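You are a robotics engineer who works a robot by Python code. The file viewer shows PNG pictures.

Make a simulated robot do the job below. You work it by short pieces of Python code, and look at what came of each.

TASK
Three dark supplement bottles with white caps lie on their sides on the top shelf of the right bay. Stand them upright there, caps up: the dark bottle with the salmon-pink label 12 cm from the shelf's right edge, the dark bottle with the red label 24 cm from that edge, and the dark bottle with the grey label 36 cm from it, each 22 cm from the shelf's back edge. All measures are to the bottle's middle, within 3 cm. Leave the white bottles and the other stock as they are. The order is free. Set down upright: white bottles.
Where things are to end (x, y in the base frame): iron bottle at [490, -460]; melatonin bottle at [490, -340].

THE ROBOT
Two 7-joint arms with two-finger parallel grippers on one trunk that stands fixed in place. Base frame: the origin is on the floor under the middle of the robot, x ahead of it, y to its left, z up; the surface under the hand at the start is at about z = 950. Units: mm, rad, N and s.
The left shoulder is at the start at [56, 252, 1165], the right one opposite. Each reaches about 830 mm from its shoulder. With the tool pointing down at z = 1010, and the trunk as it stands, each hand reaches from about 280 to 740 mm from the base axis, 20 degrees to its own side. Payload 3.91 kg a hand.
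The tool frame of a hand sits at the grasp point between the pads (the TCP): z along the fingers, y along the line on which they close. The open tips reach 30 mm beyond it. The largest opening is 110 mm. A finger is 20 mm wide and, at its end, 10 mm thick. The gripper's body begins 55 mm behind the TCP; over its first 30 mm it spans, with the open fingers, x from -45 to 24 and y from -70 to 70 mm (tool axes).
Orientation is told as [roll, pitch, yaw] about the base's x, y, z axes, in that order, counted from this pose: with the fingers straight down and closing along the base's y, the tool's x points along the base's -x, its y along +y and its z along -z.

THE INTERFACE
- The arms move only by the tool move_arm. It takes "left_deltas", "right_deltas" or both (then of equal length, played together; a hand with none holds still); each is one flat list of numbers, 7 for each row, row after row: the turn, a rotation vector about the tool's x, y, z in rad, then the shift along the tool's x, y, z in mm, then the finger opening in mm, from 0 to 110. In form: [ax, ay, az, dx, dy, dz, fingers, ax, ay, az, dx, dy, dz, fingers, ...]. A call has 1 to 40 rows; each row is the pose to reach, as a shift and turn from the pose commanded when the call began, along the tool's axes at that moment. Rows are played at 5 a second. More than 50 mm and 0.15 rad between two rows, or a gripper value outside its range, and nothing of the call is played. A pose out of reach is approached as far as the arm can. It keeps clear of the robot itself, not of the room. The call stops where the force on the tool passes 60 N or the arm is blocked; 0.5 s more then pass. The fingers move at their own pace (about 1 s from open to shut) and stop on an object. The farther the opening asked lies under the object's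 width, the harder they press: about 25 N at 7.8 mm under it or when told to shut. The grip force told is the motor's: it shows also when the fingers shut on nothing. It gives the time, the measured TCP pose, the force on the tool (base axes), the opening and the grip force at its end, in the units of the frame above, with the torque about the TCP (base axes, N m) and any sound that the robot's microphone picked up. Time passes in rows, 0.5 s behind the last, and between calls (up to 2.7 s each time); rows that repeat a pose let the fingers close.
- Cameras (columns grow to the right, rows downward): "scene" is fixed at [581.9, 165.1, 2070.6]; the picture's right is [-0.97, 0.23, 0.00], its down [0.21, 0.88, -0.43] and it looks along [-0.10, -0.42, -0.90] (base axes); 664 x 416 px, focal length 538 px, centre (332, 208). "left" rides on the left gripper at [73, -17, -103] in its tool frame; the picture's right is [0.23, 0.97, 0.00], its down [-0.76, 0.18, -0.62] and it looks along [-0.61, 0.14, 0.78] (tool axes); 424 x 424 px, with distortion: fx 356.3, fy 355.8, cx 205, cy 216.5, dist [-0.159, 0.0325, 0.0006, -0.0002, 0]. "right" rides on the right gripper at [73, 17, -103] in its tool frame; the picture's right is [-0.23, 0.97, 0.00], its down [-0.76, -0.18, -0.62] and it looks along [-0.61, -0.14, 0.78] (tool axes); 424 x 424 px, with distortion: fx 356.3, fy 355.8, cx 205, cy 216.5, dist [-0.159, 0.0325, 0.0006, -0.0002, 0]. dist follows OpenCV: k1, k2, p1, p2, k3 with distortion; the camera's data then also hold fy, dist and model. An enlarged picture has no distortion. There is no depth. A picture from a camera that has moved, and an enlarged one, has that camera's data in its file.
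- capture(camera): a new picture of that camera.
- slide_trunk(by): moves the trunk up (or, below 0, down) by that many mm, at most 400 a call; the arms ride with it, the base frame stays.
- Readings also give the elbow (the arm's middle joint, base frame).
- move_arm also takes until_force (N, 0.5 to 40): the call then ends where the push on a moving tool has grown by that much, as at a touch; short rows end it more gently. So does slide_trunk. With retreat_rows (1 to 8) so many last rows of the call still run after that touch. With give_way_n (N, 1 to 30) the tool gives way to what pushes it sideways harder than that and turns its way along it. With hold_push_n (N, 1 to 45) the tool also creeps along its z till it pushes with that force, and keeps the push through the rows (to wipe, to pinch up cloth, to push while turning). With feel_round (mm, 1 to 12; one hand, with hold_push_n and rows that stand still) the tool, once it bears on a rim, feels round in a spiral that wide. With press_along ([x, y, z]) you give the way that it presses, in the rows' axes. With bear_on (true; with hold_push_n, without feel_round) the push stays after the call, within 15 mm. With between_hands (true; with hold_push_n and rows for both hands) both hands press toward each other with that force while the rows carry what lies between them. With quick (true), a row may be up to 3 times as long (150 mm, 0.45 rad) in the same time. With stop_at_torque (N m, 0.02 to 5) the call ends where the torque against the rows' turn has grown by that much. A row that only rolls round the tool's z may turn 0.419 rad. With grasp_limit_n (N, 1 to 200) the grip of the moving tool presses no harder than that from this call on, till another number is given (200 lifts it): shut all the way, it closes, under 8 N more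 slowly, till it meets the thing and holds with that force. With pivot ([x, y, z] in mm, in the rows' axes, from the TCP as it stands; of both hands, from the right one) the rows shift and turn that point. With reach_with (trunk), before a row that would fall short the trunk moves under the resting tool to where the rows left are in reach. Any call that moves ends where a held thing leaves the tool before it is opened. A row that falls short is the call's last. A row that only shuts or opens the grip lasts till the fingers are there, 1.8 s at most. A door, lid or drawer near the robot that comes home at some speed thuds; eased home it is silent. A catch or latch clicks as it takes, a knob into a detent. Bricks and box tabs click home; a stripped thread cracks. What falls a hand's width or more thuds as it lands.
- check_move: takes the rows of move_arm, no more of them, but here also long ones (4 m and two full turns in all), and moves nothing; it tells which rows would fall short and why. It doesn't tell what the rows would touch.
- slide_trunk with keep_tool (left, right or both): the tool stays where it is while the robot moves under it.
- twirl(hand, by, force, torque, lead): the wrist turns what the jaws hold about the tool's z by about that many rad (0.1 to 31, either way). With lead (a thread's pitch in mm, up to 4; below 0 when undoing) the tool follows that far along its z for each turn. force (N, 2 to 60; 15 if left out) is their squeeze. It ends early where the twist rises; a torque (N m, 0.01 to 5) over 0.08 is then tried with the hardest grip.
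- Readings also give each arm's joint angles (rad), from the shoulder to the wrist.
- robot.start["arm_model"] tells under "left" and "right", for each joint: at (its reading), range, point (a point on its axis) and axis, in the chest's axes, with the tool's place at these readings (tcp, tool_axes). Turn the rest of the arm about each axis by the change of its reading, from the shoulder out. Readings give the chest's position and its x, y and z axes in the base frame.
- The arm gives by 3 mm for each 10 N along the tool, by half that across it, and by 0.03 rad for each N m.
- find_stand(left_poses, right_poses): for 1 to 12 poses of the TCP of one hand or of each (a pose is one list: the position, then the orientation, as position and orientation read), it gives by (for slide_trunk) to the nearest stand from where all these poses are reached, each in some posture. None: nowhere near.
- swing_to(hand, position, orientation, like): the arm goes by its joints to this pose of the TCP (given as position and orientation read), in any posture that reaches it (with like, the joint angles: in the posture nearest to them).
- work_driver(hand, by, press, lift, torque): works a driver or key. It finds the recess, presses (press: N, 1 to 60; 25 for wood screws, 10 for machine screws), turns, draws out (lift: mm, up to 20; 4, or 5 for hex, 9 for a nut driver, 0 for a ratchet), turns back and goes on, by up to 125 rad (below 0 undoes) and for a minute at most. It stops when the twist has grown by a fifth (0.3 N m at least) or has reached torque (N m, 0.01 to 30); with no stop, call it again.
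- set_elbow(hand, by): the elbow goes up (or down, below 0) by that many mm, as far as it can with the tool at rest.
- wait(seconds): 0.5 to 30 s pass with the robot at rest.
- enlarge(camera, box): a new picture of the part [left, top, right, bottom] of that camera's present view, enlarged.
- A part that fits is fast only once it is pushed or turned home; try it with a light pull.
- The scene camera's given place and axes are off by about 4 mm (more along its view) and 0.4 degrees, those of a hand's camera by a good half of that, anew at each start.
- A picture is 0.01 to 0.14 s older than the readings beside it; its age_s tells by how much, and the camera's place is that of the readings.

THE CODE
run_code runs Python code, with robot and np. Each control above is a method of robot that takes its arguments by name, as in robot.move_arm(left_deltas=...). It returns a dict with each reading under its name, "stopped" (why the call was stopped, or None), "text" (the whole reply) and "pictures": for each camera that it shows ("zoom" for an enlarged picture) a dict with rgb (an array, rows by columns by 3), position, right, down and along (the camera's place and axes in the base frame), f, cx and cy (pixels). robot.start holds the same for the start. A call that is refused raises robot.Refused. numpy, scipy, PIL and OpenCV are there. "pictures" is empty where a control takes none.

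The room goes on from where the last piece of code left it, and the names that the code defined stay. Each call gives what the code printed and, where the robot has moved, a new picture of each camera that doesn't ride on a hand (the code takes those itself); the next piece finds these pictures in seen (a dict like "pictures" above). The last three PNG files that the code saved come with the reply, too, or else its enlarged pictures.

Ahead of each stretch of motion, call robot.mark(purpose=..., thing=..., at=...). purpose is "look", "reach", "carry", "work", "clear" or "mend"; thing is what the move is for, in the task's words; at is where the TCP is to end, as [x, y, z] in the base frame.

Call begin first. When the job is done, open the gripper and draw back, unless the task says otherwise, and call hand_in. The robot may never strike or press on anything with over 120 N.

Request:
begin()

```text
The code runs in /workdir/runs/start0.
t: 0.0
left_position: [420.2, 344.0, 1250.3]
left_orientation: [0.0, -0.002, 0.0]
left_contact_force: [0.5, -0.5, -0.1]
left_moment: [-0.04, -0.01, 0.0]
left_grip_width: 109.9
left_grip_force: 0.0
left_joint angles: [0.106, 2.302, 0.691, 1.716, -0.843, 1.693, -2.58]
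left_elbow: [151.3, 486.3, 1381.1]
right_position: [395.8, -424.8, 1169.8]
right_orientation: [0.001, 0.002, 0.001]
right_contact_force: [-0.4, -0.7, 0.4]
right_moment: [0.01, 0.05, 0.0]
right_grip_width: 110.1
right_grip_force: 0.1
right_joint angles: [0.274, 2.08, 0.389, 1.874, 2.115, -1.611, 0.454]
right_elbow: [105.8, -536.7, 1329.6]
trunk travel left (down, up): [-426.0, 88.0]
chest position: [38.4, 0.2, 1173.0]
chest axes: [[0.9141, -0.0002, -0.4055], [0.0002, 1.0, 0.0], [0.4055, -0.0001, 0.9141]]
at 0 s; pictures: scene
```

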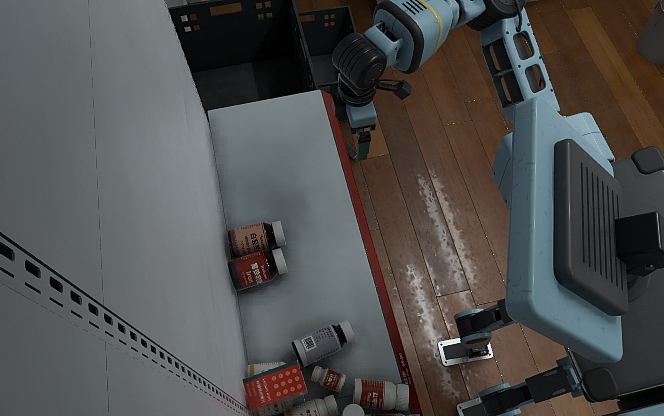

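```python
from PIL import Image
import cv2, json
print(robot.start.keys())
print(robot.start['arm_model'])
p=robot.start['pictures']['scene']
print({k:v for k,v in p.items() if k!='rgb'})
Image.fromarray(p['rgb']).resize((1328,832),Image.LANCZOS).save('s0.png')
for c in ['left','right']:
    r=robot.capture(camera=c)
    q=r['pictures'][c]
    print({k:v for k,v in q.items() if k!='rgb'})
    Image.fromarray(q['rgb']).resize((848,848),Image.LANCZOS).save(c+'0.png')
```

```text
dict_keys(['stopped', 'text', 't', 'left_position', 'left_orientation', 'left_contact_force', 'left_moment', 'left_grip_width', 'left_grip_force', 'left_joint angles', 'left_elbow', 'right_position', 'right_orientation', 'right_contact_force', 'right_moment', 'right_grip_width', 'right_grip_force', 'right_joint angles', 'right_elbow', 'trunk travel left (down, up)', 'chest position', 'chest axes', 'pictures', 'arm_model'])
{'left': {'at': [0.10681, 2.30279, 0.69098, 1.71566, -0.84247, 1.69262, -2.5796], 'range': [[-1.15192, 2.96706], [-0.40143, 2.56563], [-2.56563, 2.56563], [0.03491, 2.51327], [-2.86234, 2.86234], [-2.00713, 2.00713], [-3.00197, 3.00197]], 'point': [[20.0, 182.0, 0.0], [20.0, 252.0, 0.0], [12.9, 326.3, 66.3], [17.8, 486.8, 237.8], [89.4, 455.0, 304.3], [239.5, 344.6, 398.7], [261.8, 344.6, 348.4]], 'axis': [[0.0, -1.0, 0.0], [0.9943, 0.0, 0.1065], [0.0712, -0.7439, -0.6645], [0.6948, 0.515, -0.5021], [-0.7185, 0.5289, -0.4518], [0.487, 0.8462, 0.2162], [-0.4057, 0.0, 0.914]], 'slides': [False, False, False, False, False, False, False], 'tcp': [316.6, 344.6, 225.0], 'tool_axes': [[-0.914, -0.0001, -0.4057], [-0.0001, 1.0, 0.0], [0.4057, 0.0, -0.914]]}, 'right': {'at': [0.27349, 2.07973, 0.38851, 1.87536, 2.11569, -1.61146, 0.45344], 'range': [[-1.15192, 2.96706], [-0.40143, 2.56563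], [-2.56563, 2.56563], [0.03491, 2.51327], [-2.86234, 2.86234], [-2.00713, 2.00713], [-3.00197, 3.00197]], 'point': [[20.0, -182.0, 0.0], [20.0, -252.0, 0.0], [6.9, -339.2, 46.8], [0.3, -537.1, 173.2], [82.8, -517.4, 231.2], [250.8, -425.9, 315.1], [273.1, -425.9, 264.8]], 'axis': [[0.0, -1.0, 0.0], [-0.9628, 0.0, -0.2701], [-0.1316, -0.8732, 0.4692], [-0.5829, 0.451, 0.6759], [0.8044, 0.4379, 0.4016], [0.4004, -0.8989, 0.1782], [0.4059, -0.0004, -0.9139]], 'slides': [False, False, False, False, False, False, False], 'tcp': [327.9, -426.0, 141.5], 'tool_axes': [[-0.9139, -0.0001, -0.4059], [0.0001, 1.0, -0.0004], [0.4059, -0.0004, -0.9139]]}}
{'position': array([ 581.9,  165.1, 2070.6]), 'right': array([-0.9735,  0.2285,  0.    ]), 'down': array([ 0.2058,  0.8767, -0.4349]), 'along': array([-0.0994, -0.4234, -0.9005]), 'f': 538.4, 'cx': 332.0, 'cy': 208.0, 'age_s': 0.038}
{'position': array([ 345.1,  327.6, 1354.6]), 'right': array([-2.257e-01,  9.742e-01, -1.000e-04]), 'down': array([0.762 , 0.1766, 0.6231]), 'along': array([ 0.607 ,  0.1405, -0.7822]), 'f': 356.3, 'cx': 205.0, 'cy': 216.5, 'fy': 355.8, 'dist': array([-0.159 ,  0.0325,  0.0006, -0.0002,  0.    ]), 'model': 'radial', 'age_s': 0.048}
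{'position': array([ 321.3, -409.4, 1272.1]), 'right': array([ 0.2274,  0.9738, -0.0011]), 'down': array([ 0.7612, -0.177 ,  0.6239]), 'along': array([ 0.6073, -0.1427, -0.7815]), 'f': 356.3, 'cx': 205.0, 'cy': 216.5, 'fy': 355.8, 'dist': array([-0.159 ,  0.0325,  0.0006, -0.0002,  0.    ]), 'model': 'radial', 'age_s': 0.049}
at 0 s; pictures: s0.png, left0.png, right0.png
```

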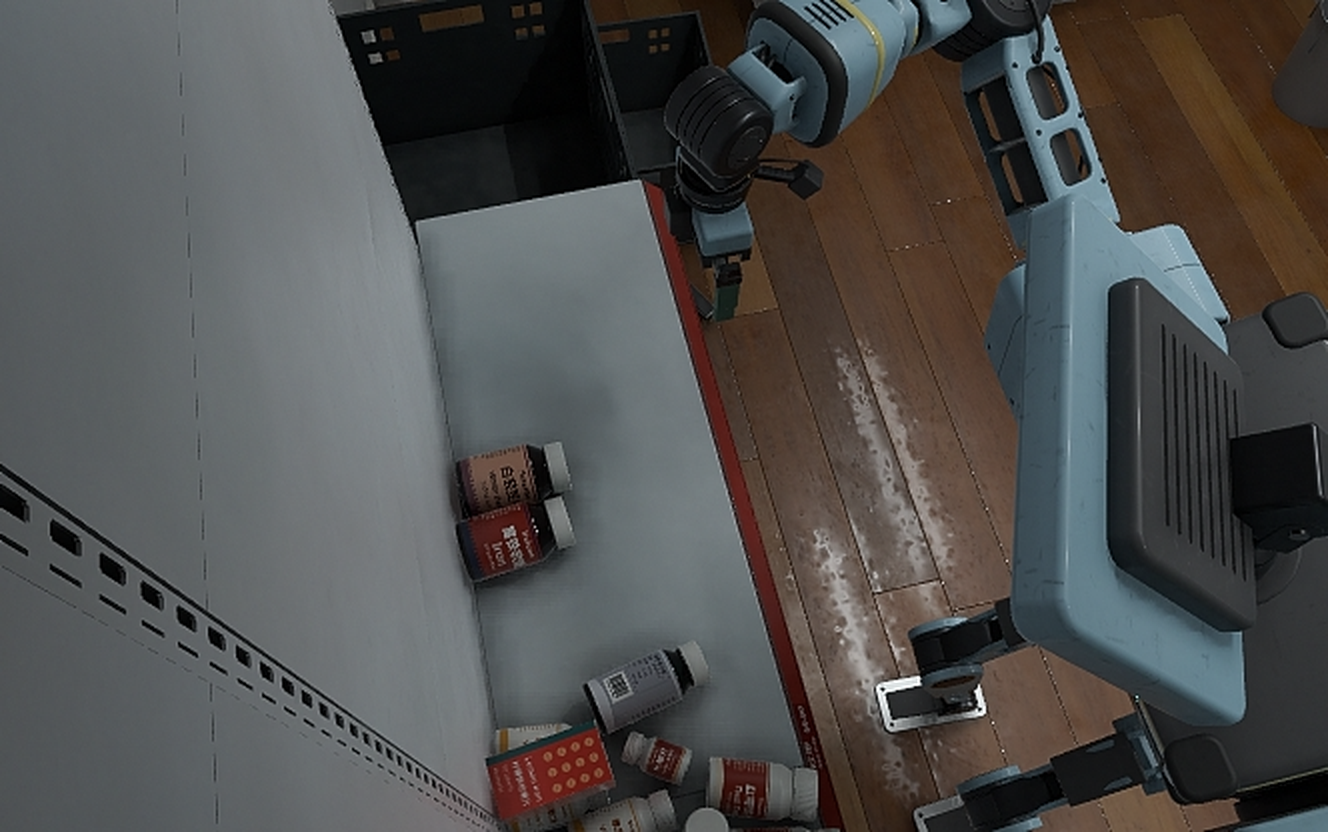

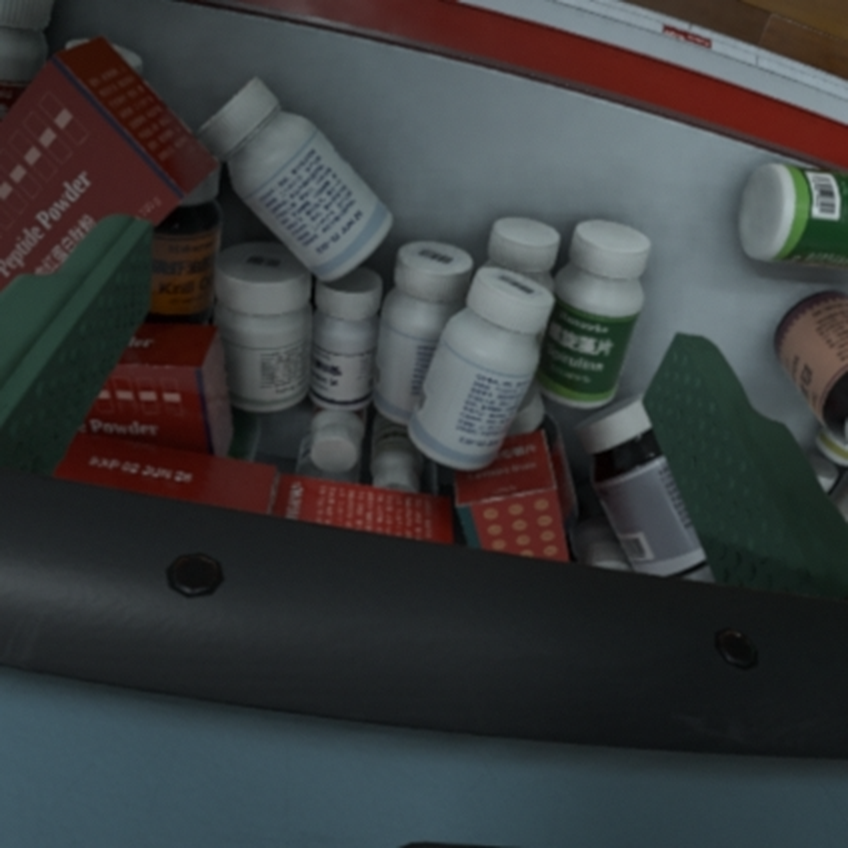

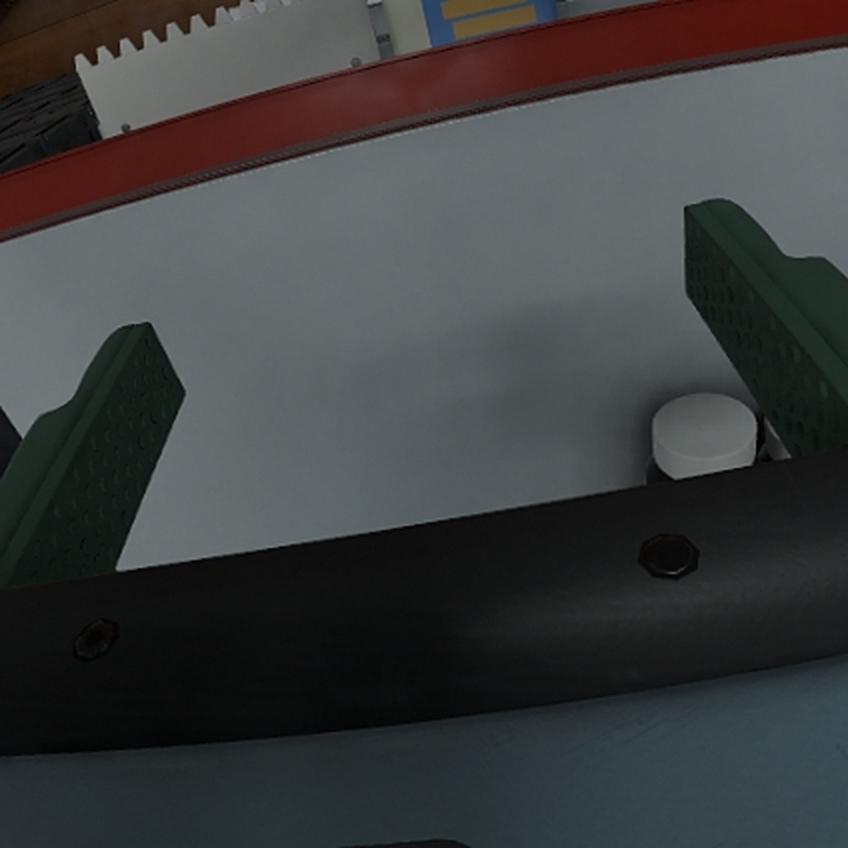

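```python
Z={}
for n,b in [('a',[210,205,310,305]),('b',[270,295,380,405]),('c',[190,70,390,270])]:
    r=robot.enlarge(camera='scene',box=b)
    q=r['pictures']['zoom']; Z[n]=q
    print({k:v for k,v in q.items() if k!='rgb'}, q['rgb'].shape)
    Image.fromarray(q['rgb']).save('z'+n+'.png')
```

```text
{'position': array([ 581.9,  165.1, 2070.6]), 'right': array([-0.9735,  0.2285,  0.    ]), 'down': array([ 0.2058,  0.8767, -0.4349]), 'along': array([-0.0994, -0.4234, -0.9005]), 'f': 2239.9, 'cx': 631.5, 'cy': 12.5, 'age_s': 0.038} (416, 664, 3)
{'position': array([ 581.9,  165.1, 2070.6]), 'right': array([-0.9735,  0.2285,  0.    ]), 'down': array([ 0.2058,  0.8767, -0.4349]), 'along': array([-0.0994, -0.4234, -0.9005]), 'f': 2036.3, 'cx': 358.5, 'cy': -329.0, 'age_s': 0.038} (416, 664, 3)
{'position': array([ 581.9,  165.1, 2070.6]), 'right': array([-0.9735,  0.2285,  0.    ]), 'down': array([ 0.2058,  0.8767, -0.4349]), 'along': array([-0.0994, -0.4234, -0.9005]), 'f': 1120.0, 'cx': 419.4, 'cy': 287.0, 'age_s': 0.038} (416, 664, 3)
at 0 s; pictures: za.png, zb.png, zc.png
```

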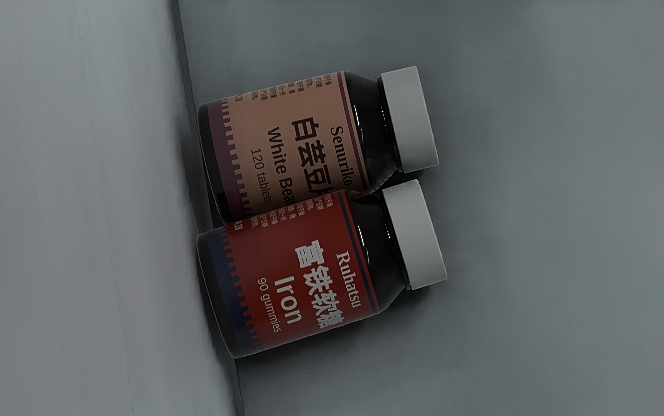

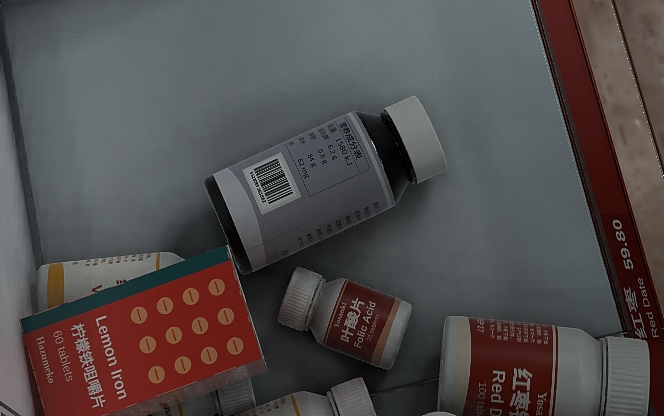

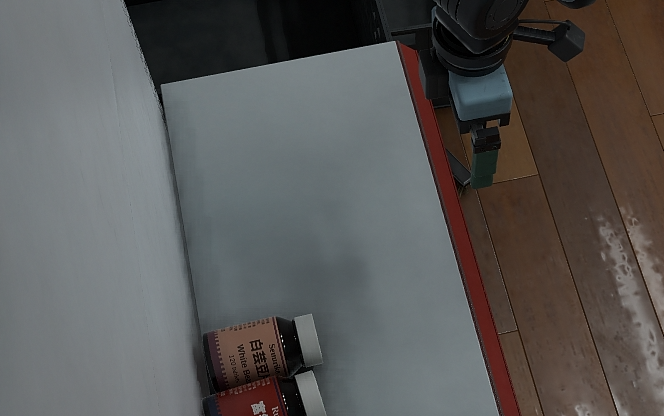

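```python
def ray(q,u,v):
    if 'dist' in q:
        K=np.array([[q['f'],0,q['cx']],[0,q['fy'],q['cy']],[0,0,1]])
        x,y=cv2.undistortPoints(np.array([[[u,v]]],float),K,np.array(q['dist']))[0,0]
    else:
        x=(u-q['cx'])/q['f']; y=(v-q['cy'])/q['f']
    d=np.array(q['along'])+x*np.array(q['right'])+y*np.array(q['down'])
    return np.array(q['position']),d/np.linalg.norm(d)
def atz(q,u,v,z):
    o,d=ray(q,u,v); return o+d*(z-o[2])/d[2]
def proj(q,P):
    P=np.atleast_2d(P)-np.array(q['position'])
    x=P@np.array(q['right']); y=P@np.array(q['down']); z=P@np.array(q['along'])
    x=x/z;y=y/z
    if 'dist' in q:
        k1,k2,p1,p2,k3=q['dist']; r2=x*x+y*y; s=1+k1*r2+k2*r2*r2+k3*r2**3
        xd=x*s+2*p1*x*y+p2*(r2+2*x*x); yd=y*s+p1*(r2+2*y*y)+2*p2*x*y
        return np.c_[xd*q['f']+q['cx'],yd*q['fy']+q['cy']]
    return np.c_[x*q['f']+q['cx'],y*q['f']+q['cy']]
np.set_printoptions(precision=1,suppress=True)
S0=robot.start['pictures']['scene']
for z in [940,950,960]:
    print(z,'back right',atz(Z['c'],162,85,z),'front right',atz(Z['c'],396,42,z),'front',atz(Z['c'],492,415,z),'back',atz(Z['a'],178,0,z),atz(Z['a'],245,415,z),atz(Z['b'],42,260,z),'front',atz(Z['b'],531,0,z),atz(Z['b'],620,335,z))
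R0=robot.capture(camera='right')['pictures']['right']
for z in [940,950,960]:
    print(z,[atz(R0,u/2,v/2,z) for u,v in [(0,242),(400,122),(845,47)]])
for n,pts in [('a',[(207,165),(430,115),(213,296),(434,230)]),('b',[(224,226),(432,135)])]:
    print([atz(Z[n],u,v,980) for u,v in pts])
```

```text
940 back right [ 701.8 -706.9  940. ] front right [ 407.7 -705.2  940. ] front [ 416.5 -201.8  940. ] back [ 703.4 -432.3  940. ] [ 703.9 -187.6  940. ] [704.7 -61.1 940. ] front [ 408.8 -140.5  940. ] [411.3  47.8 940. ]
950 back right [ 700.8 -699.2  950. ] front right [ 409.3 -697.5  950. ] front [ 418.  -198.6  950. ] back [ 702.4 -427.   950. ] [ 702.8 -184.5  950. ] [703.6 -59.1 950. ] front [ 410.3 -137.8  950. ] [412.8  48.8 950. ]
960 back right [ 699.7 -691.5  960. ] front right [ 410.8 -689.8  960. ] front [ 419.5 -195.4  960. ] back [ 701.3 -421.8  960. ] [ 701.7 -181.4  960. ] [702.5 -57.1 960. ] front [ 411.9 -135.1  960. ] [414.3  49.8 960. ]
940 [array([ 407. , -648.7,  940. ]), array([ 402.6, -433.4,  940. ]), array([ 406.4, -228.1,  940. ])]
950 [array([ 404.5, -641.5,  950. ]), array([ 400.2, -432.7,  950. ]), array([ 403.8, -233.5,  950. ])]
960 [array([ 401.9, -634.3,  960. ]), array([ 397.7, -432. ,  960. ]), array([ 401.2, -239. ,  960. ])]
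[array([ 698.1, -312.1,  980. ]), array([ 579. , -313.4,  980. ]), array([ 705.8, -240.2,  980. ]), array([ 589.3, -249.5,  980. ])]
[array([604.4, -48.5, 980. ]), array([486.3, -69.9, 980. ])]
at 0 s; pictures: none, as the robot has not moved
```

```python
def enh(rgb,g=0.6,s=2):
    a=(255*(rgb/255.)**g).astype(np.uint8)
    return Image.fromarray(a).resize((a.shape[1]*s,a.shape[0]*s),Image.BICUBIC)
for n,b in [('d',[200,216,320,294]),('e',[268,310,378,378]),('f',[310,50,450,170])]:
    r=robot.enlarge(camera='scene',box=b)
    q=r['pictures']['zoom']; Z[n]=q
    print({k:v for k,v in q.items() if k in('f','cx','cy')}, q['rgb'].shape)
    enh(q['rgb']).save('z'+n+'.png')
```

```text
{'f': 2871.7, 'cx': 716.0, 'cy': -42.7} (416, 664, 3)
{'f': 3250.3, 'cx': 386.3, 'cy': -612.9} (416, 664, 3)
{'f': 1866.6, 'cx': 165.6, 'cy': 547.7} (416, 664, 3)
at 0 s; pictures: zd.png, ze.png, zf.png
```

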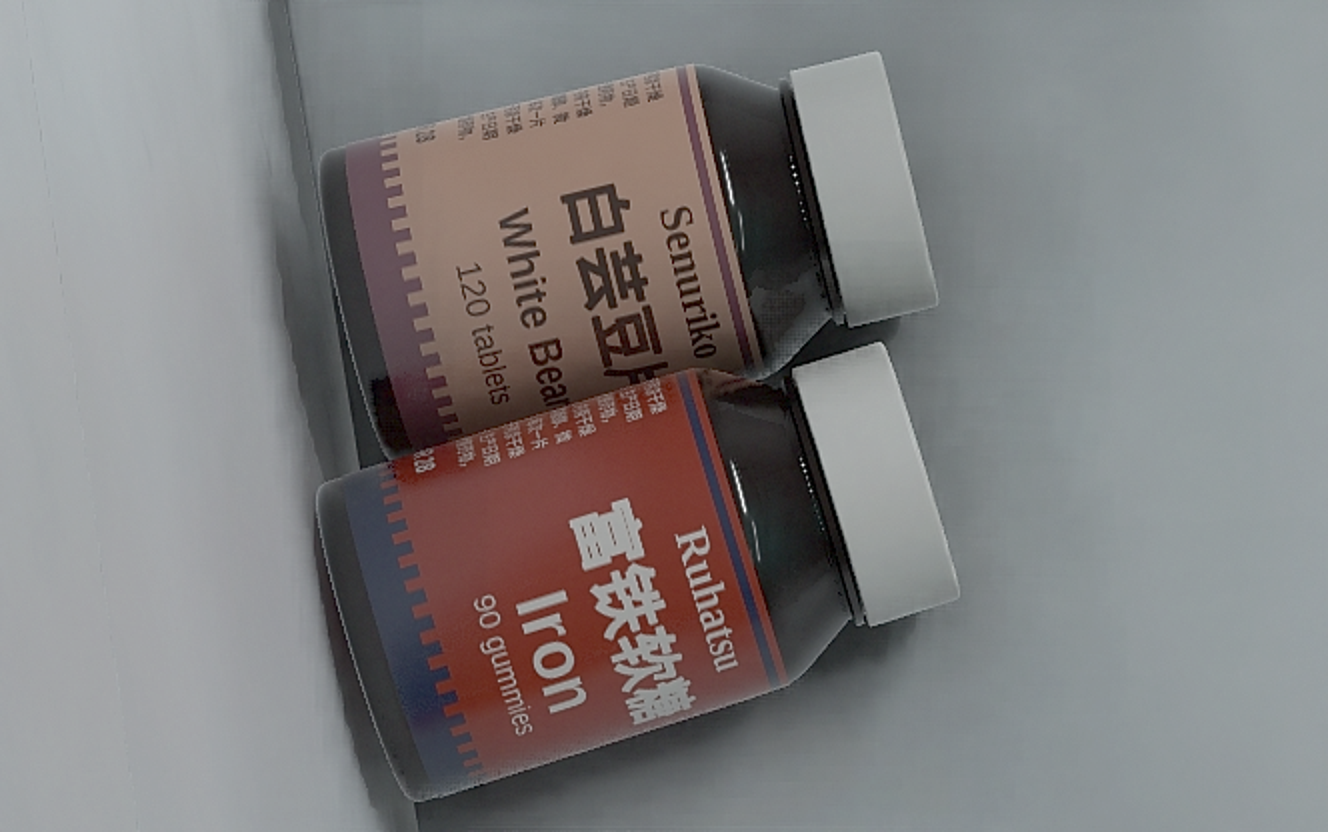

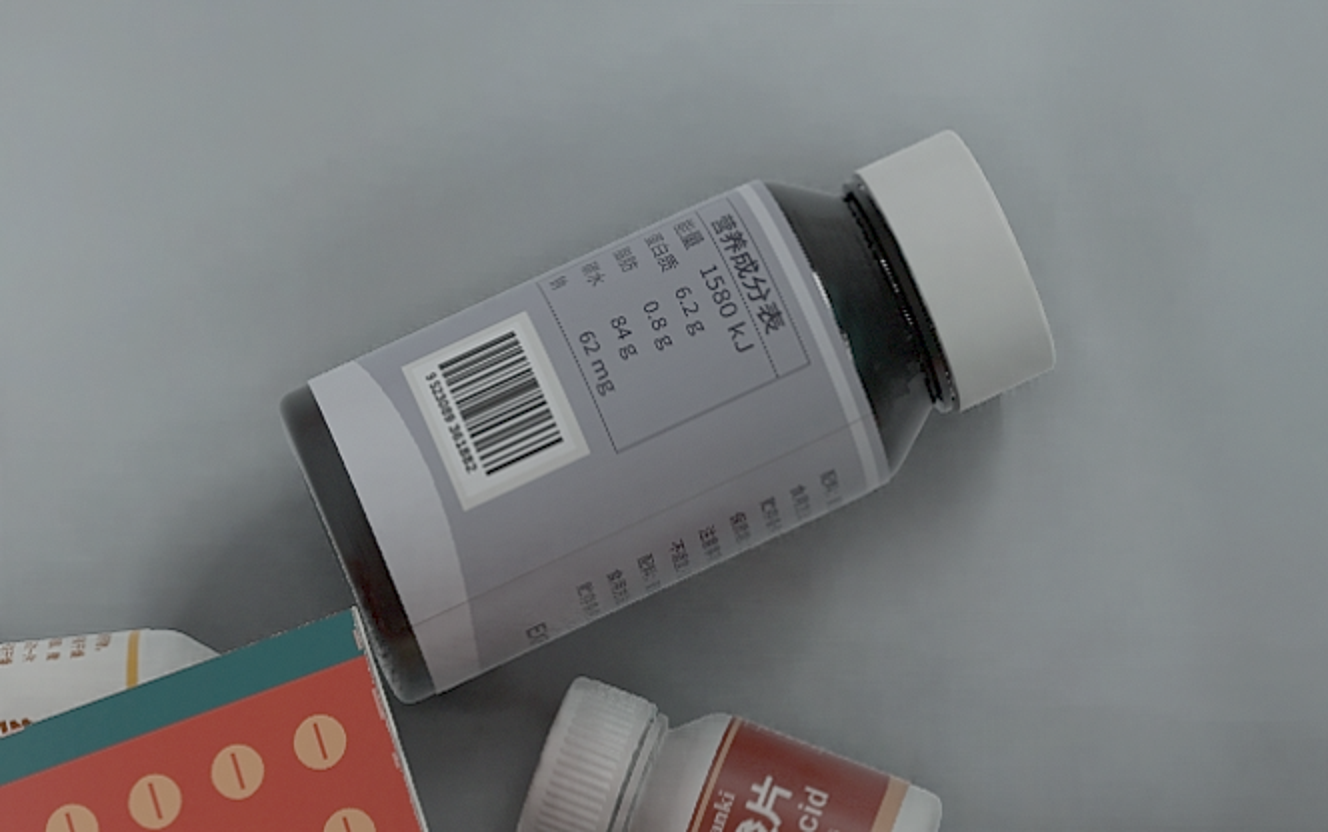

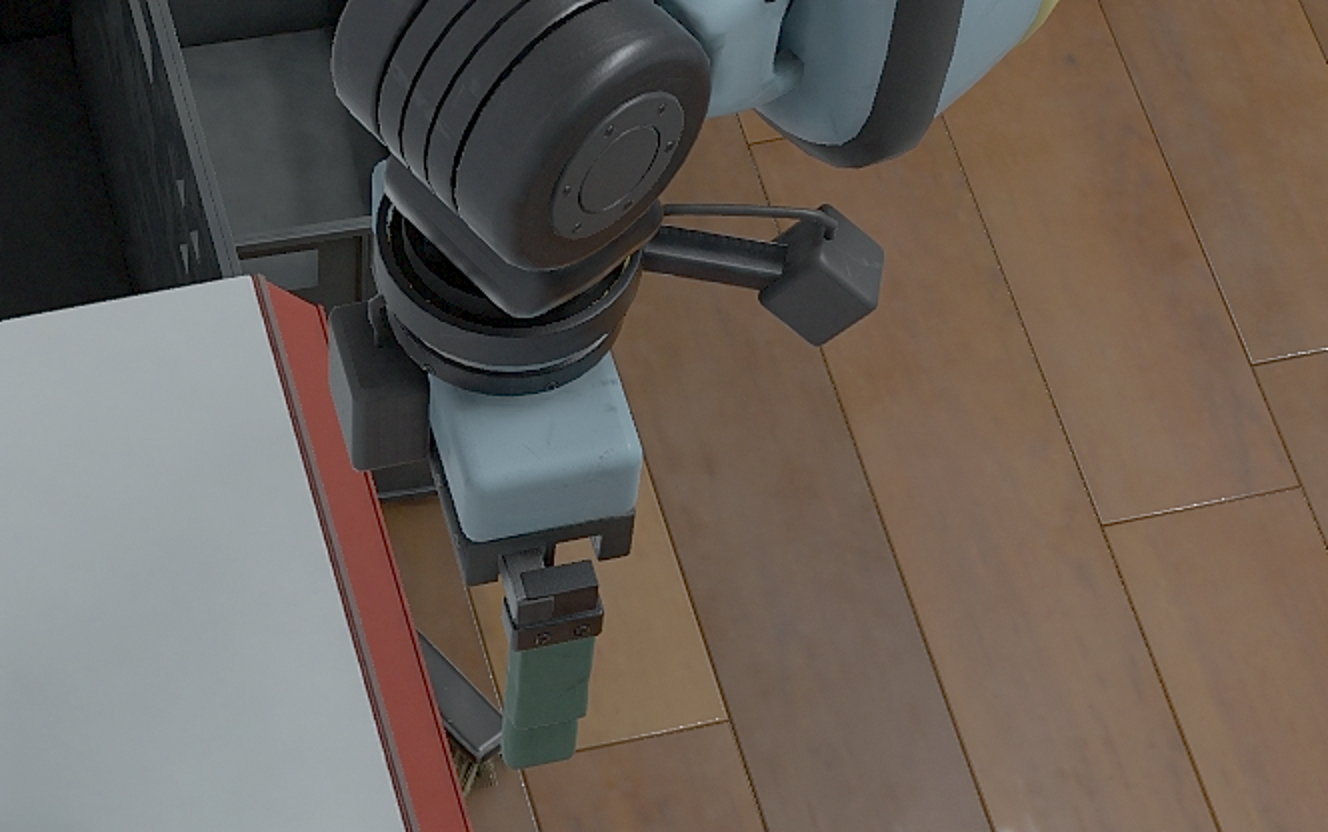

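```python
from scipy.optimize import least_squares
from scipy.spatial.transform import Rotation as Rot, Slerp
def pair(q,a,b,z,s=2):
    o,d1=ray(q,a[0]/s,a[1]/s); _,d2=ray(q,b[0]/s,b[1]/s)
    d=(d1+d2);d/=np.linalg.norm(d); t=(z-o[2])/d[2]
    return o+d*t, t*np.linalg.norm(d1-d2)
print('salmon')
for a,b in [((878,51),(939,306)),((790,70),(848,326)),((693,64),(765,376)),((322,155),(392,460))]: print(pair(Z['d'],a,b,983))
print('red')
for a,b in [((884,341),(961,597)),((791,368),(869,627)),((697,367),(790,686)),((318,487),(414,802))]: print(pair(Z['d'],a,b,983))
print('grey')
for a,b in [((950,129),(1056,367)),((857,170),(960,411)),((757,180),(889,481)),((280,398),(408,705))]: print(pair(Z['e'],a,b,979))
r=robot.enlarge(camera='right',box=[305,165,415,265]); Z['r']=r['pictures']['zoom']; enh(Z['r']['rgb']).save('zr.png')
print(Z['r']['rgb'].shape)
r=robot.enlarge(camera='right',box=[0,140,160,310]); Z['r2']=r['pictures']['zoom']; enh(Z['r2']['rgb']).save('zr2.png')
```

```text
salmon
(array([ 580.5, -312.2,  983. ]), np.float64(53.91338964729145))
(array([ 599.2, -312.1,  983. ]), np.float64(53.88606532300009))
(array([ 618.1, -311.5,  983. ]), np.float64(65.60763682924615))
(array([ 695.2, -309.8,  983. ]), np.float64(63.662479912737076))
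red
(array([ 589.8, -249.3,  983. ]), np.float64(53.58266907060678))
(array([ 609. , -247.6,  983. ]), np.float64(54.09233746522382))
(array([ 627. , -245.5,  983. ]), np.float64(66.27929062163669))
(array([ 704.2, -238.2,  983. ]), np.float64(65.08140970607381))
grey
(array([486.6, -71.6, 979. ]), np.float64(42.75164181698736))
(array([503.7, -68.3, 979. ]), np.float64(42.87492983824444))
(array([519.3, -65.1, 979. ]), np.float64(53.62666828382456))
(array([604.5, -47.9, 979. ]), np.float64(53.45557655550575))
(424, 424, 3)
at 0 s; pictures: zr.png, zr2.png
```

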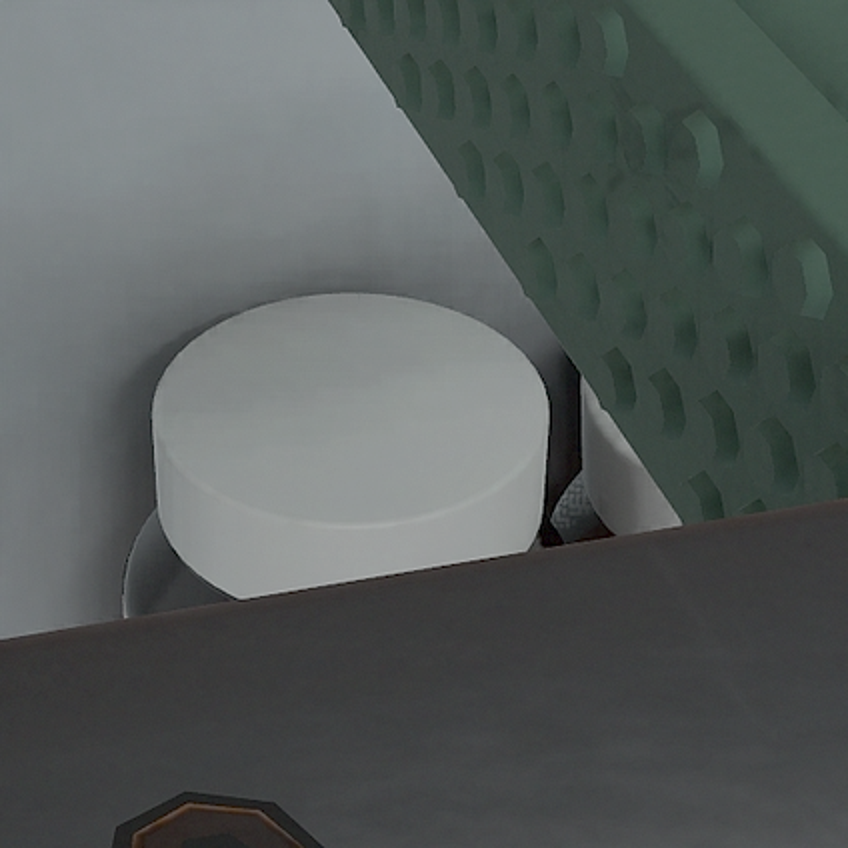

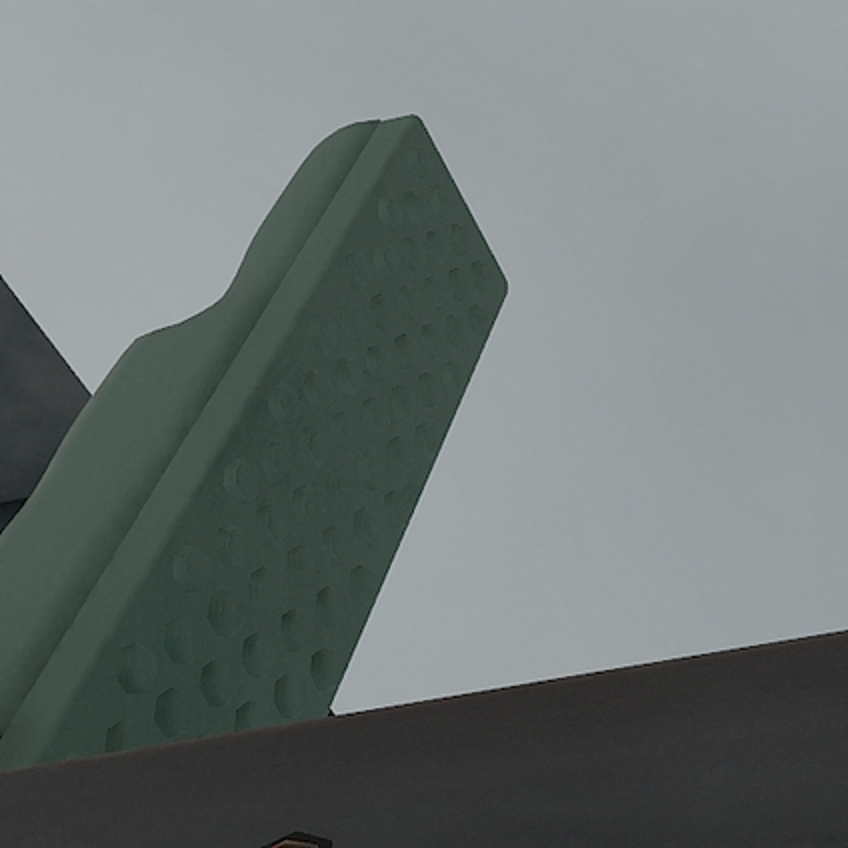

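```python
def tri(rays):
    A=np.zeros((3,3));b=np.zeros(3)
    for o,d in rays:
        M=np.eye(3)-np.outer(d,d);A+=M;b+=M@o
    P=np.linalg.solve(A,b)
    return P,[np.linalg.norm(np.cross(P-o,d)) for o,d in rays]
print(tri([ray(Z['r'],351/2,409/2),ray(Z['d'],908.5/2,178.5/2)]))
print(pair(Z['r'],(152,412),(550,412),983))
RB=np.diag([-1.,1,-1])
def o2R(o): return Rot.from_euler('xyz',o).as_matrix()@RB
def R2o(R): return Rot.from_matrix(R@RB).as_euler('xyz')
AM=robot.start['arm_model']['right']
CP=np.array(robot.start['chest position']); CA=np.array(robot.start['chest axes']).T
def fk(q,full=False):
    R=np.eye(3);t=np.zeros(3);pts=[]
    for i in range(7):
        p=np.array(AM['point'][i]);a=np.array(AM['axis'][i]);a=a/np.linalg.norm(a)
        pts.append(CP+CA@(R@p+t))
        Ri=Rot.from_rotvec(a*(q[i]-AM['at'][i])).as_matrix()
        t=R@(p-Ri@p)+t;R=R@Ri
    P=CP+CA@(R@np.array(AM['tcp'])+t); RR=CA@R@np.array(AM['tool_axes']).T
    return (P,RR,pts) if full else (P,RR)
print(fk(robot.start['right_joint angles'],True))
cmdP=np.array(robot.start['right_position']);cmdR=o2R(robot.start['right_orientation']);cmdG=110.
def rows_of(poses,P0=None,R0=None):
    P0=cmdP if P0 is None else P0; R0=cmdR if R0 is None else R0
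    out=[]
    for P,R,g in poses:
        out+=list(Rot.from_matrix(R0.T@R).as_rotvec())+list(R0.T@(np.array(P)-P0))+[g]
    return [float(x) for x in out]
d=np.radians
for psi in [45,70,90]:
    poses=[([520,-312,1065],o2R([0,-d(45),0]),70),([574,-312,1001],o2R([0,-d(45),0]),70),([550,-380,1080],o2R([0,-d(20),d(15)]),70),([490,-565,1070],o2R([0,d(45),d(psi)]),70)]
    print(psi,robot.check_move(right_deltas=rows_of(poses))['text'])
```

```text
(array([ 578.9, -310.2,  982.8]), [np.float64(2.4918563074945226), np.float64(2.4918563074943796)])
(array([ 576.9, -309.5,  983. ]), np.float64(54.271373032501025))
(array([ 395.8, -426.1, 1170. ]), array([[-1.,  0.,  0.],
       [ 0.,  1., -0.],
       [-0., -0., -1.]]), [array([  56.6, -181.8, 1164.9]), array([  56.6, -251.8, 1164.9]), array([  63.6, -339. , 1213. ]), array([ 108.7, -536.9, 1331.3]), array([ 207.6, -517.3, 1351. ]), array([ 395.3, -426. , 1359.9]), array([ 395.4, -426. , 1304.9])])
45 every row is in reach
70 every row is in reach
90 every row is in reach
at 0 s; pictures: scene
```

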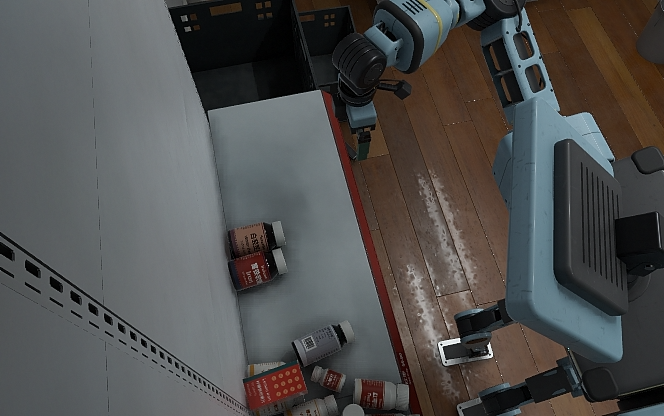

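```python
from scipy.interpolate import CubicSpline, PchipInterpolator
def timed(fn,ds=32,da=0.12,nmin=3):
    # fn(u)->(P,R,g); eased rows
    us=np.linspace(0,1,301); S=[fn(u) for u in us]
    c=[0]
    for a,b in zip(S[:-1],S[1:]):
        c.append(c[-1]+max(np.linalg.norm(b[0]-a[0])/ds,Rot.from_matrix(a[1].T@b[1]).magnitude()/da,1e-6))
    c=np.array(c); L=c[-1]
    n=max(nmin,int(np.ceil(L+2)))
    v=np.minimum(1,np.minimum(np.arange(1,n+1),np.arange(n,0,-1))/3.)
    s=np.cumsum(v)/v.sum()*L
    return [fn(u) for u in np.interp(s,c,us)]
def bez(pts,u):
    p=[np.array(x,float) for x in pts]
    while len(p)>1: p=[a*(1-u)+b*u for a,b in zip(p[:-1],p[1:])]
    return p[0]
def sm(u,a=0,b=1):
    t=np.clip((u-a)/(b-a),0,1); return t*t*(3-2*t)
def slerp(Ra,Rb,u): return Ra@Rot.from_rotvec(u*Rot.from_matrix(Ra.T@Rb).as_rotvec()).as_matrix()
def show(r):
    print(r['stopped'],{k[6:]:r[k] for k in r if k.startswith('right_')},'t',r.get('t'))
def play(poses,**kw):
    global cmdP,cmdR,cmdG,last
    r=robot.move_arm(right_deltas=rows_of(poses),**kw); last=r
    if r['stopped'] is None: cmdP,cmdR,cmdG=np.array(poses[-1][0],float),poses[-1][1],poses[-1][2]
    else: cmdP,cmdR=np.array(r['right_position']),o2R(r['right_orientation']); print(r['text'])
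    show(r); print('cmd',cmdP,np.round(R2o(cmdR),3).tolist())
    for l in r['text'].split('\n'):
        if not l.startswith(('left_','right_','t:','chest','trunk')): print('>',l)
    return r
def snap(name,box=None,cam='right'):
    q=robot.capture(camera=cam)['pictures'][cam] if box is None else robot.enlarge(camera=cam,box=box)['pictures']['zoom']
    Z[name]=q; enh(q['rgb'],0.7).save(name+'.png'); return q
Rg=o2R([0,-d(45),d(1.2)])
P0,R0_=cmdP.copy(),cmdR.copy()
Ppre=np.array([535,-311,1022.])
path=timed(lambda u:(bez([P0,[470,-315,1085],Ppre],u),slerp(R0_,Rg,sm(u,0,0.95)),110-42*sm(u,0,0.8)))
print(len(path),robot.check_move(right_deltas=rows_of(path))['text'])
robot.mark(purpose='reach',thing='dark bottle with the salmon-pink label',at=[574,-313,1000])
play(path)
snap('h1'); snap('h1z',[60,70,400,330])
```

```text
11 every row is in reach
None {'position': [534.8, -312.6, 1021.0], 'orientation': [0.001, -0.789, 0.02], 'contact_force': [-1.4, 0.3, 0.1], 'moment': [0.02, -0.01, 0.0], 'grip_width': 67.1, 'grip_force': 0.1, 'joint angles': [-0.307, 2.197, 0.49, 2.182, 0.831, -0.749, 1.534], 'elbow': [211.5, -511.8, 1302.1]} t 3.2
cmd [ 535. -311. 1022.] [-0.0, -0.785, 0.021]
> right joints allow a turn about the tool's z of: [1.745, -5.061]
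at 3 s; pictures: scene, h1.png, h1z.png
```

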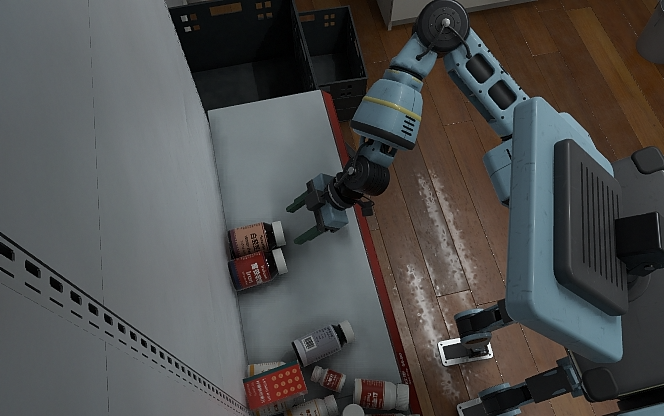

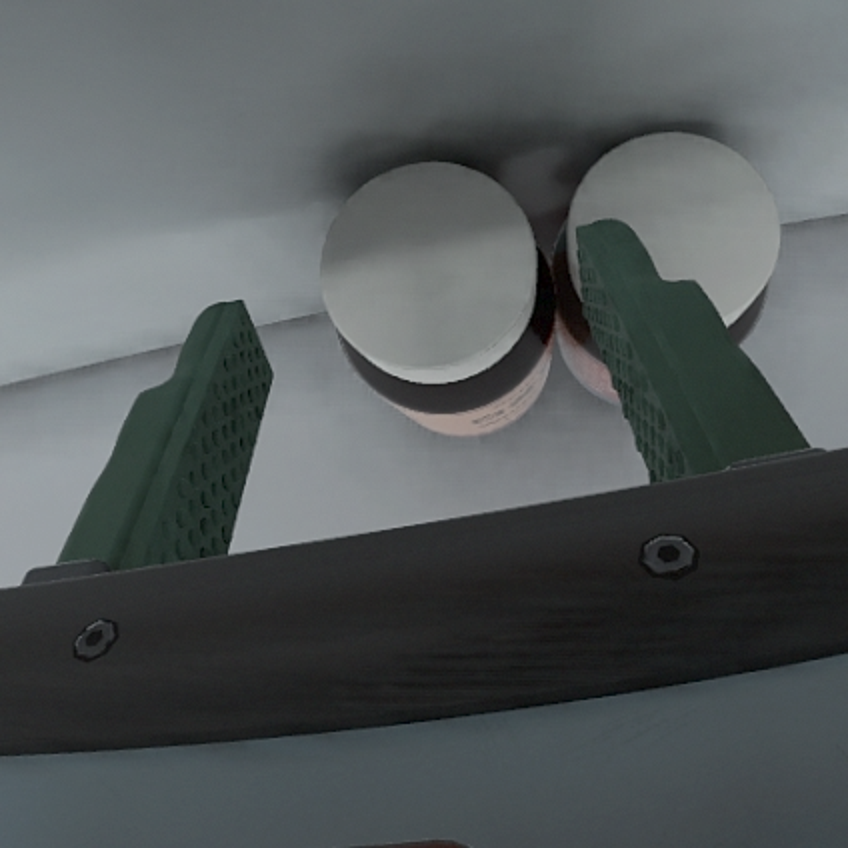

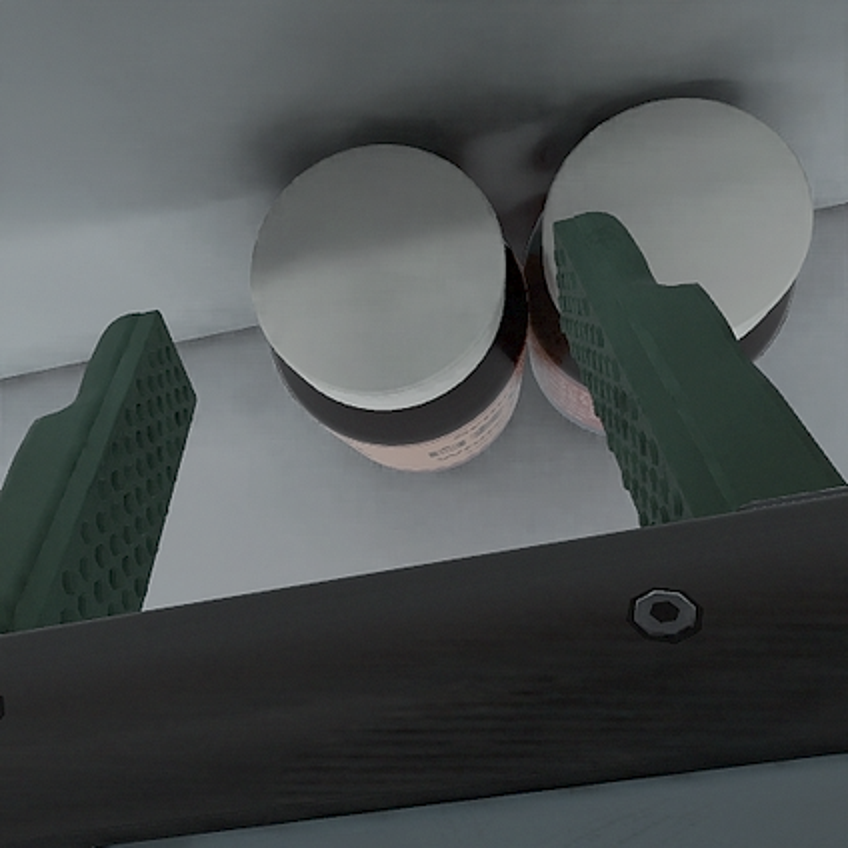

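```python
def fitcirc(q,pts,yaw,r,c0,s=2):
    n=np.array([np.cos(yaw),np.sin(yaw),0]); rs=[ray(q,(u-.5)/s,(v-.5)/s) for u,v in pts]
    def f(c): return [np.linalg.norm(o+dd*((c-o)@n)/(dd@n)-c)-r for o,dd in rs]
    z=least_squares(f,np.array(c0,float)); return z.x,np.round(z.fun,1)
q=Z['h1z']
print(fitcirc(q,[(251,280),(385,143),(506,265),(375,395),(290,182),(470,178),(287,362)],d(1.2),27,[579,-310,983]))
print(fitcirc(q,[(685,97),(814,212),(738,340),(548,195),(590,133),(775,128),(790,292)],d(5.5),27,[589,-249,983]))
Pm=np.array(last['right_position']);Rm=o2R(last['right_orientation']);g=last['right_grip_width']
for pt in [(10,-g/2,30),(-10,-g/2,30),(10,g/2,30),(-10,g/2,30),(10,g/2+10,30),(10,g/2+10,10),(10,g/2+17,10)]:
    print(pt,2*proj(q,Pm+Rm@np.array(pt))+.5)
def intool(q,u,v,ax,val):
    o,dd=ray(q,(u-.5)/2,(v-.5)/2); o=Rm.T@(o-Pm); dd=Rm.T@dd; return o+dd*(val-o[ax])/dd[ax]
for uv in [(158,310),(555,223),(612,214),(654,285),(697,283),(75,405),(35,420)]: print(uv,intool(q,*uv,0,10))
for uv in [(197,398),(560,325)]: print(uv,intool(q,*uv,0,-10))
snap('s1',[240,185,360,285],'scene')
for pt in [(-10,-g/2,30),(-10,g/2,30),(-10,g/2+10,30)]: print(2*proj(Z['s1'],Pm+Rm@np.array(pt)))
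```

```text
(array([ 576. , -309.1,  979.9]), array([-0.2,  0.1,  0. ,  0.1,  0.1, -0.1,  0. ]))
(array([ 582.4, -246.9,  981.6]), array([ 0.3, -0.5,  0.6, -0.3, -0. ,  0.2, -0.3]))
(10, -33.55, 30) [[171.  327.3]]
(-10, -33.55, 30) [[207.9 415.5]]
(10, 33.55, 30) [[542.9 248.2]]
(-10, 33.55, 30) [[552.6 348.1]]
(10, 43.55, 30) [[602.7 235.4]]
(10, 43.55, 10) [[633.7 289.5]]
(10, 50.55, 10) [[682.  279.7]]
(158, 310) [ 10.  -37.8  38.5]
(555, 223) [10.  37.2 38.9]
(612, 214) [10.  46.9 37.5]
(654, 285) [10.  46.6 10.1]
(697, 283) [10.  52.2  8.2]
(75, 405) [ 10.  -46.4   9.3]
(35, 420) [ 10.  -52.8   7.1]
(197, 398) [-10.  -37.   37.3]
(560, 325) [-10.   36.4  37.6]
[[552.7 234. ]]
[[608.5 463.5]]
[[617.1 498.6]]
at 3 s; pictures: s1.png
```

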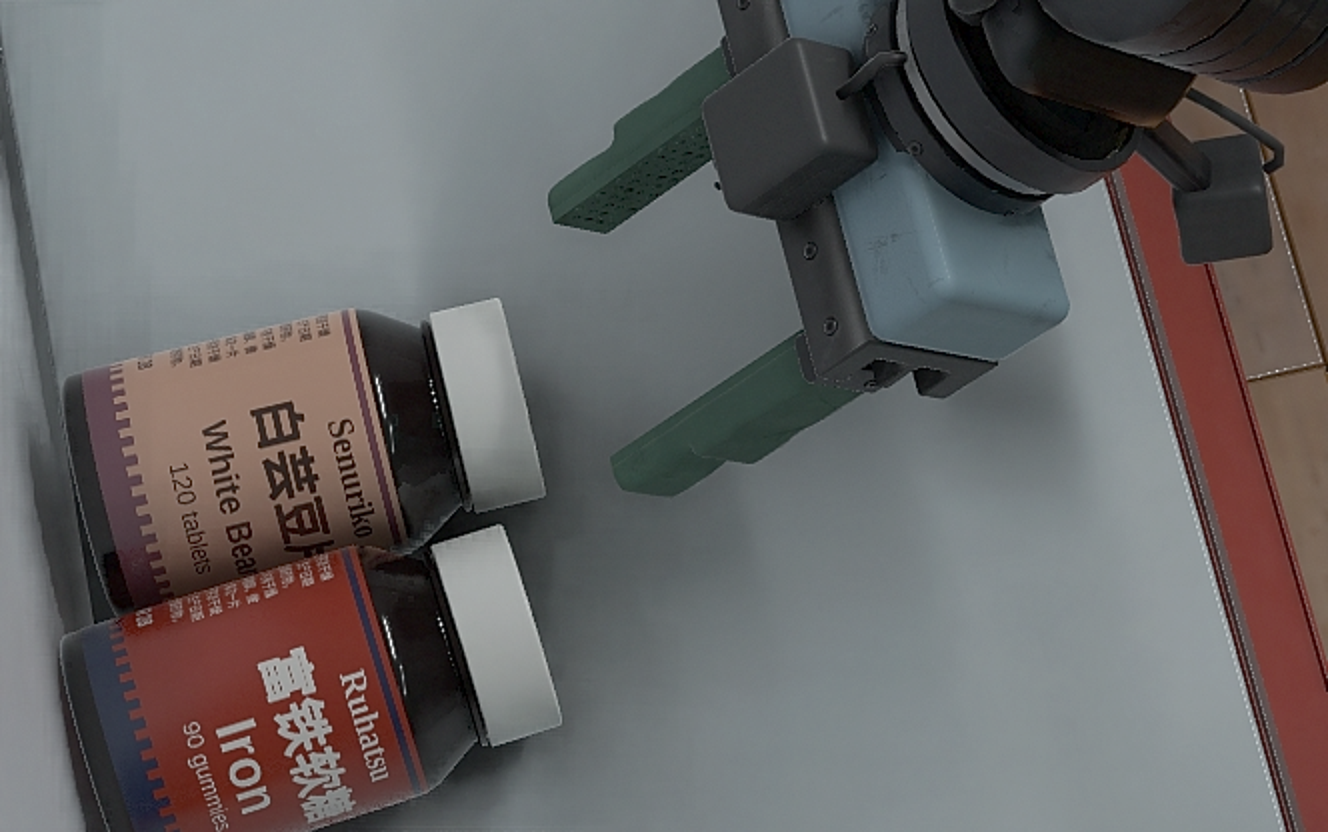

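```python
cmdP=np.array([535,-312.4,1021.6])
path=[([544,-311,1013],Rg,61),([552,-310,1005],Rg,61),([559,-310.3,999.5],Rg,61),([562,-313.5,998],Rg,61),([563,-317.5,998],Rg,61),([568,-318.2,999],Rg,61),([574.5,-318.2,1000.5],Rg,61)]
play(path,until_force=8)
snap('h2'); snap('s2',[215,190,335,290],'scene')
```

```text
None {'position': [573.4, -317.7, 1001.6], 'orientation': [0.001, -0.789, 0.02], 'contact_force': [0.5, 0.0, -1.2], 'moment': [-0.01, -0.01, -0.01], 'grip_width': 61.1, 'grip_force': 0.1, 'joint angles': [-0.429, 2.271, 0.527, 2.026, 0.82, -0.663, 1.539], 'elbow': [242.8, -497.7, 1296.2]} t 6.7
cmd [ 574.5 -318.2 1000.5] [0.0, -0.785, 0.021]
> right joints allow a turn about the tool's z of: [1.745, -5.061]
at 7 s; pictures: scene, h2.png, s2.png
```

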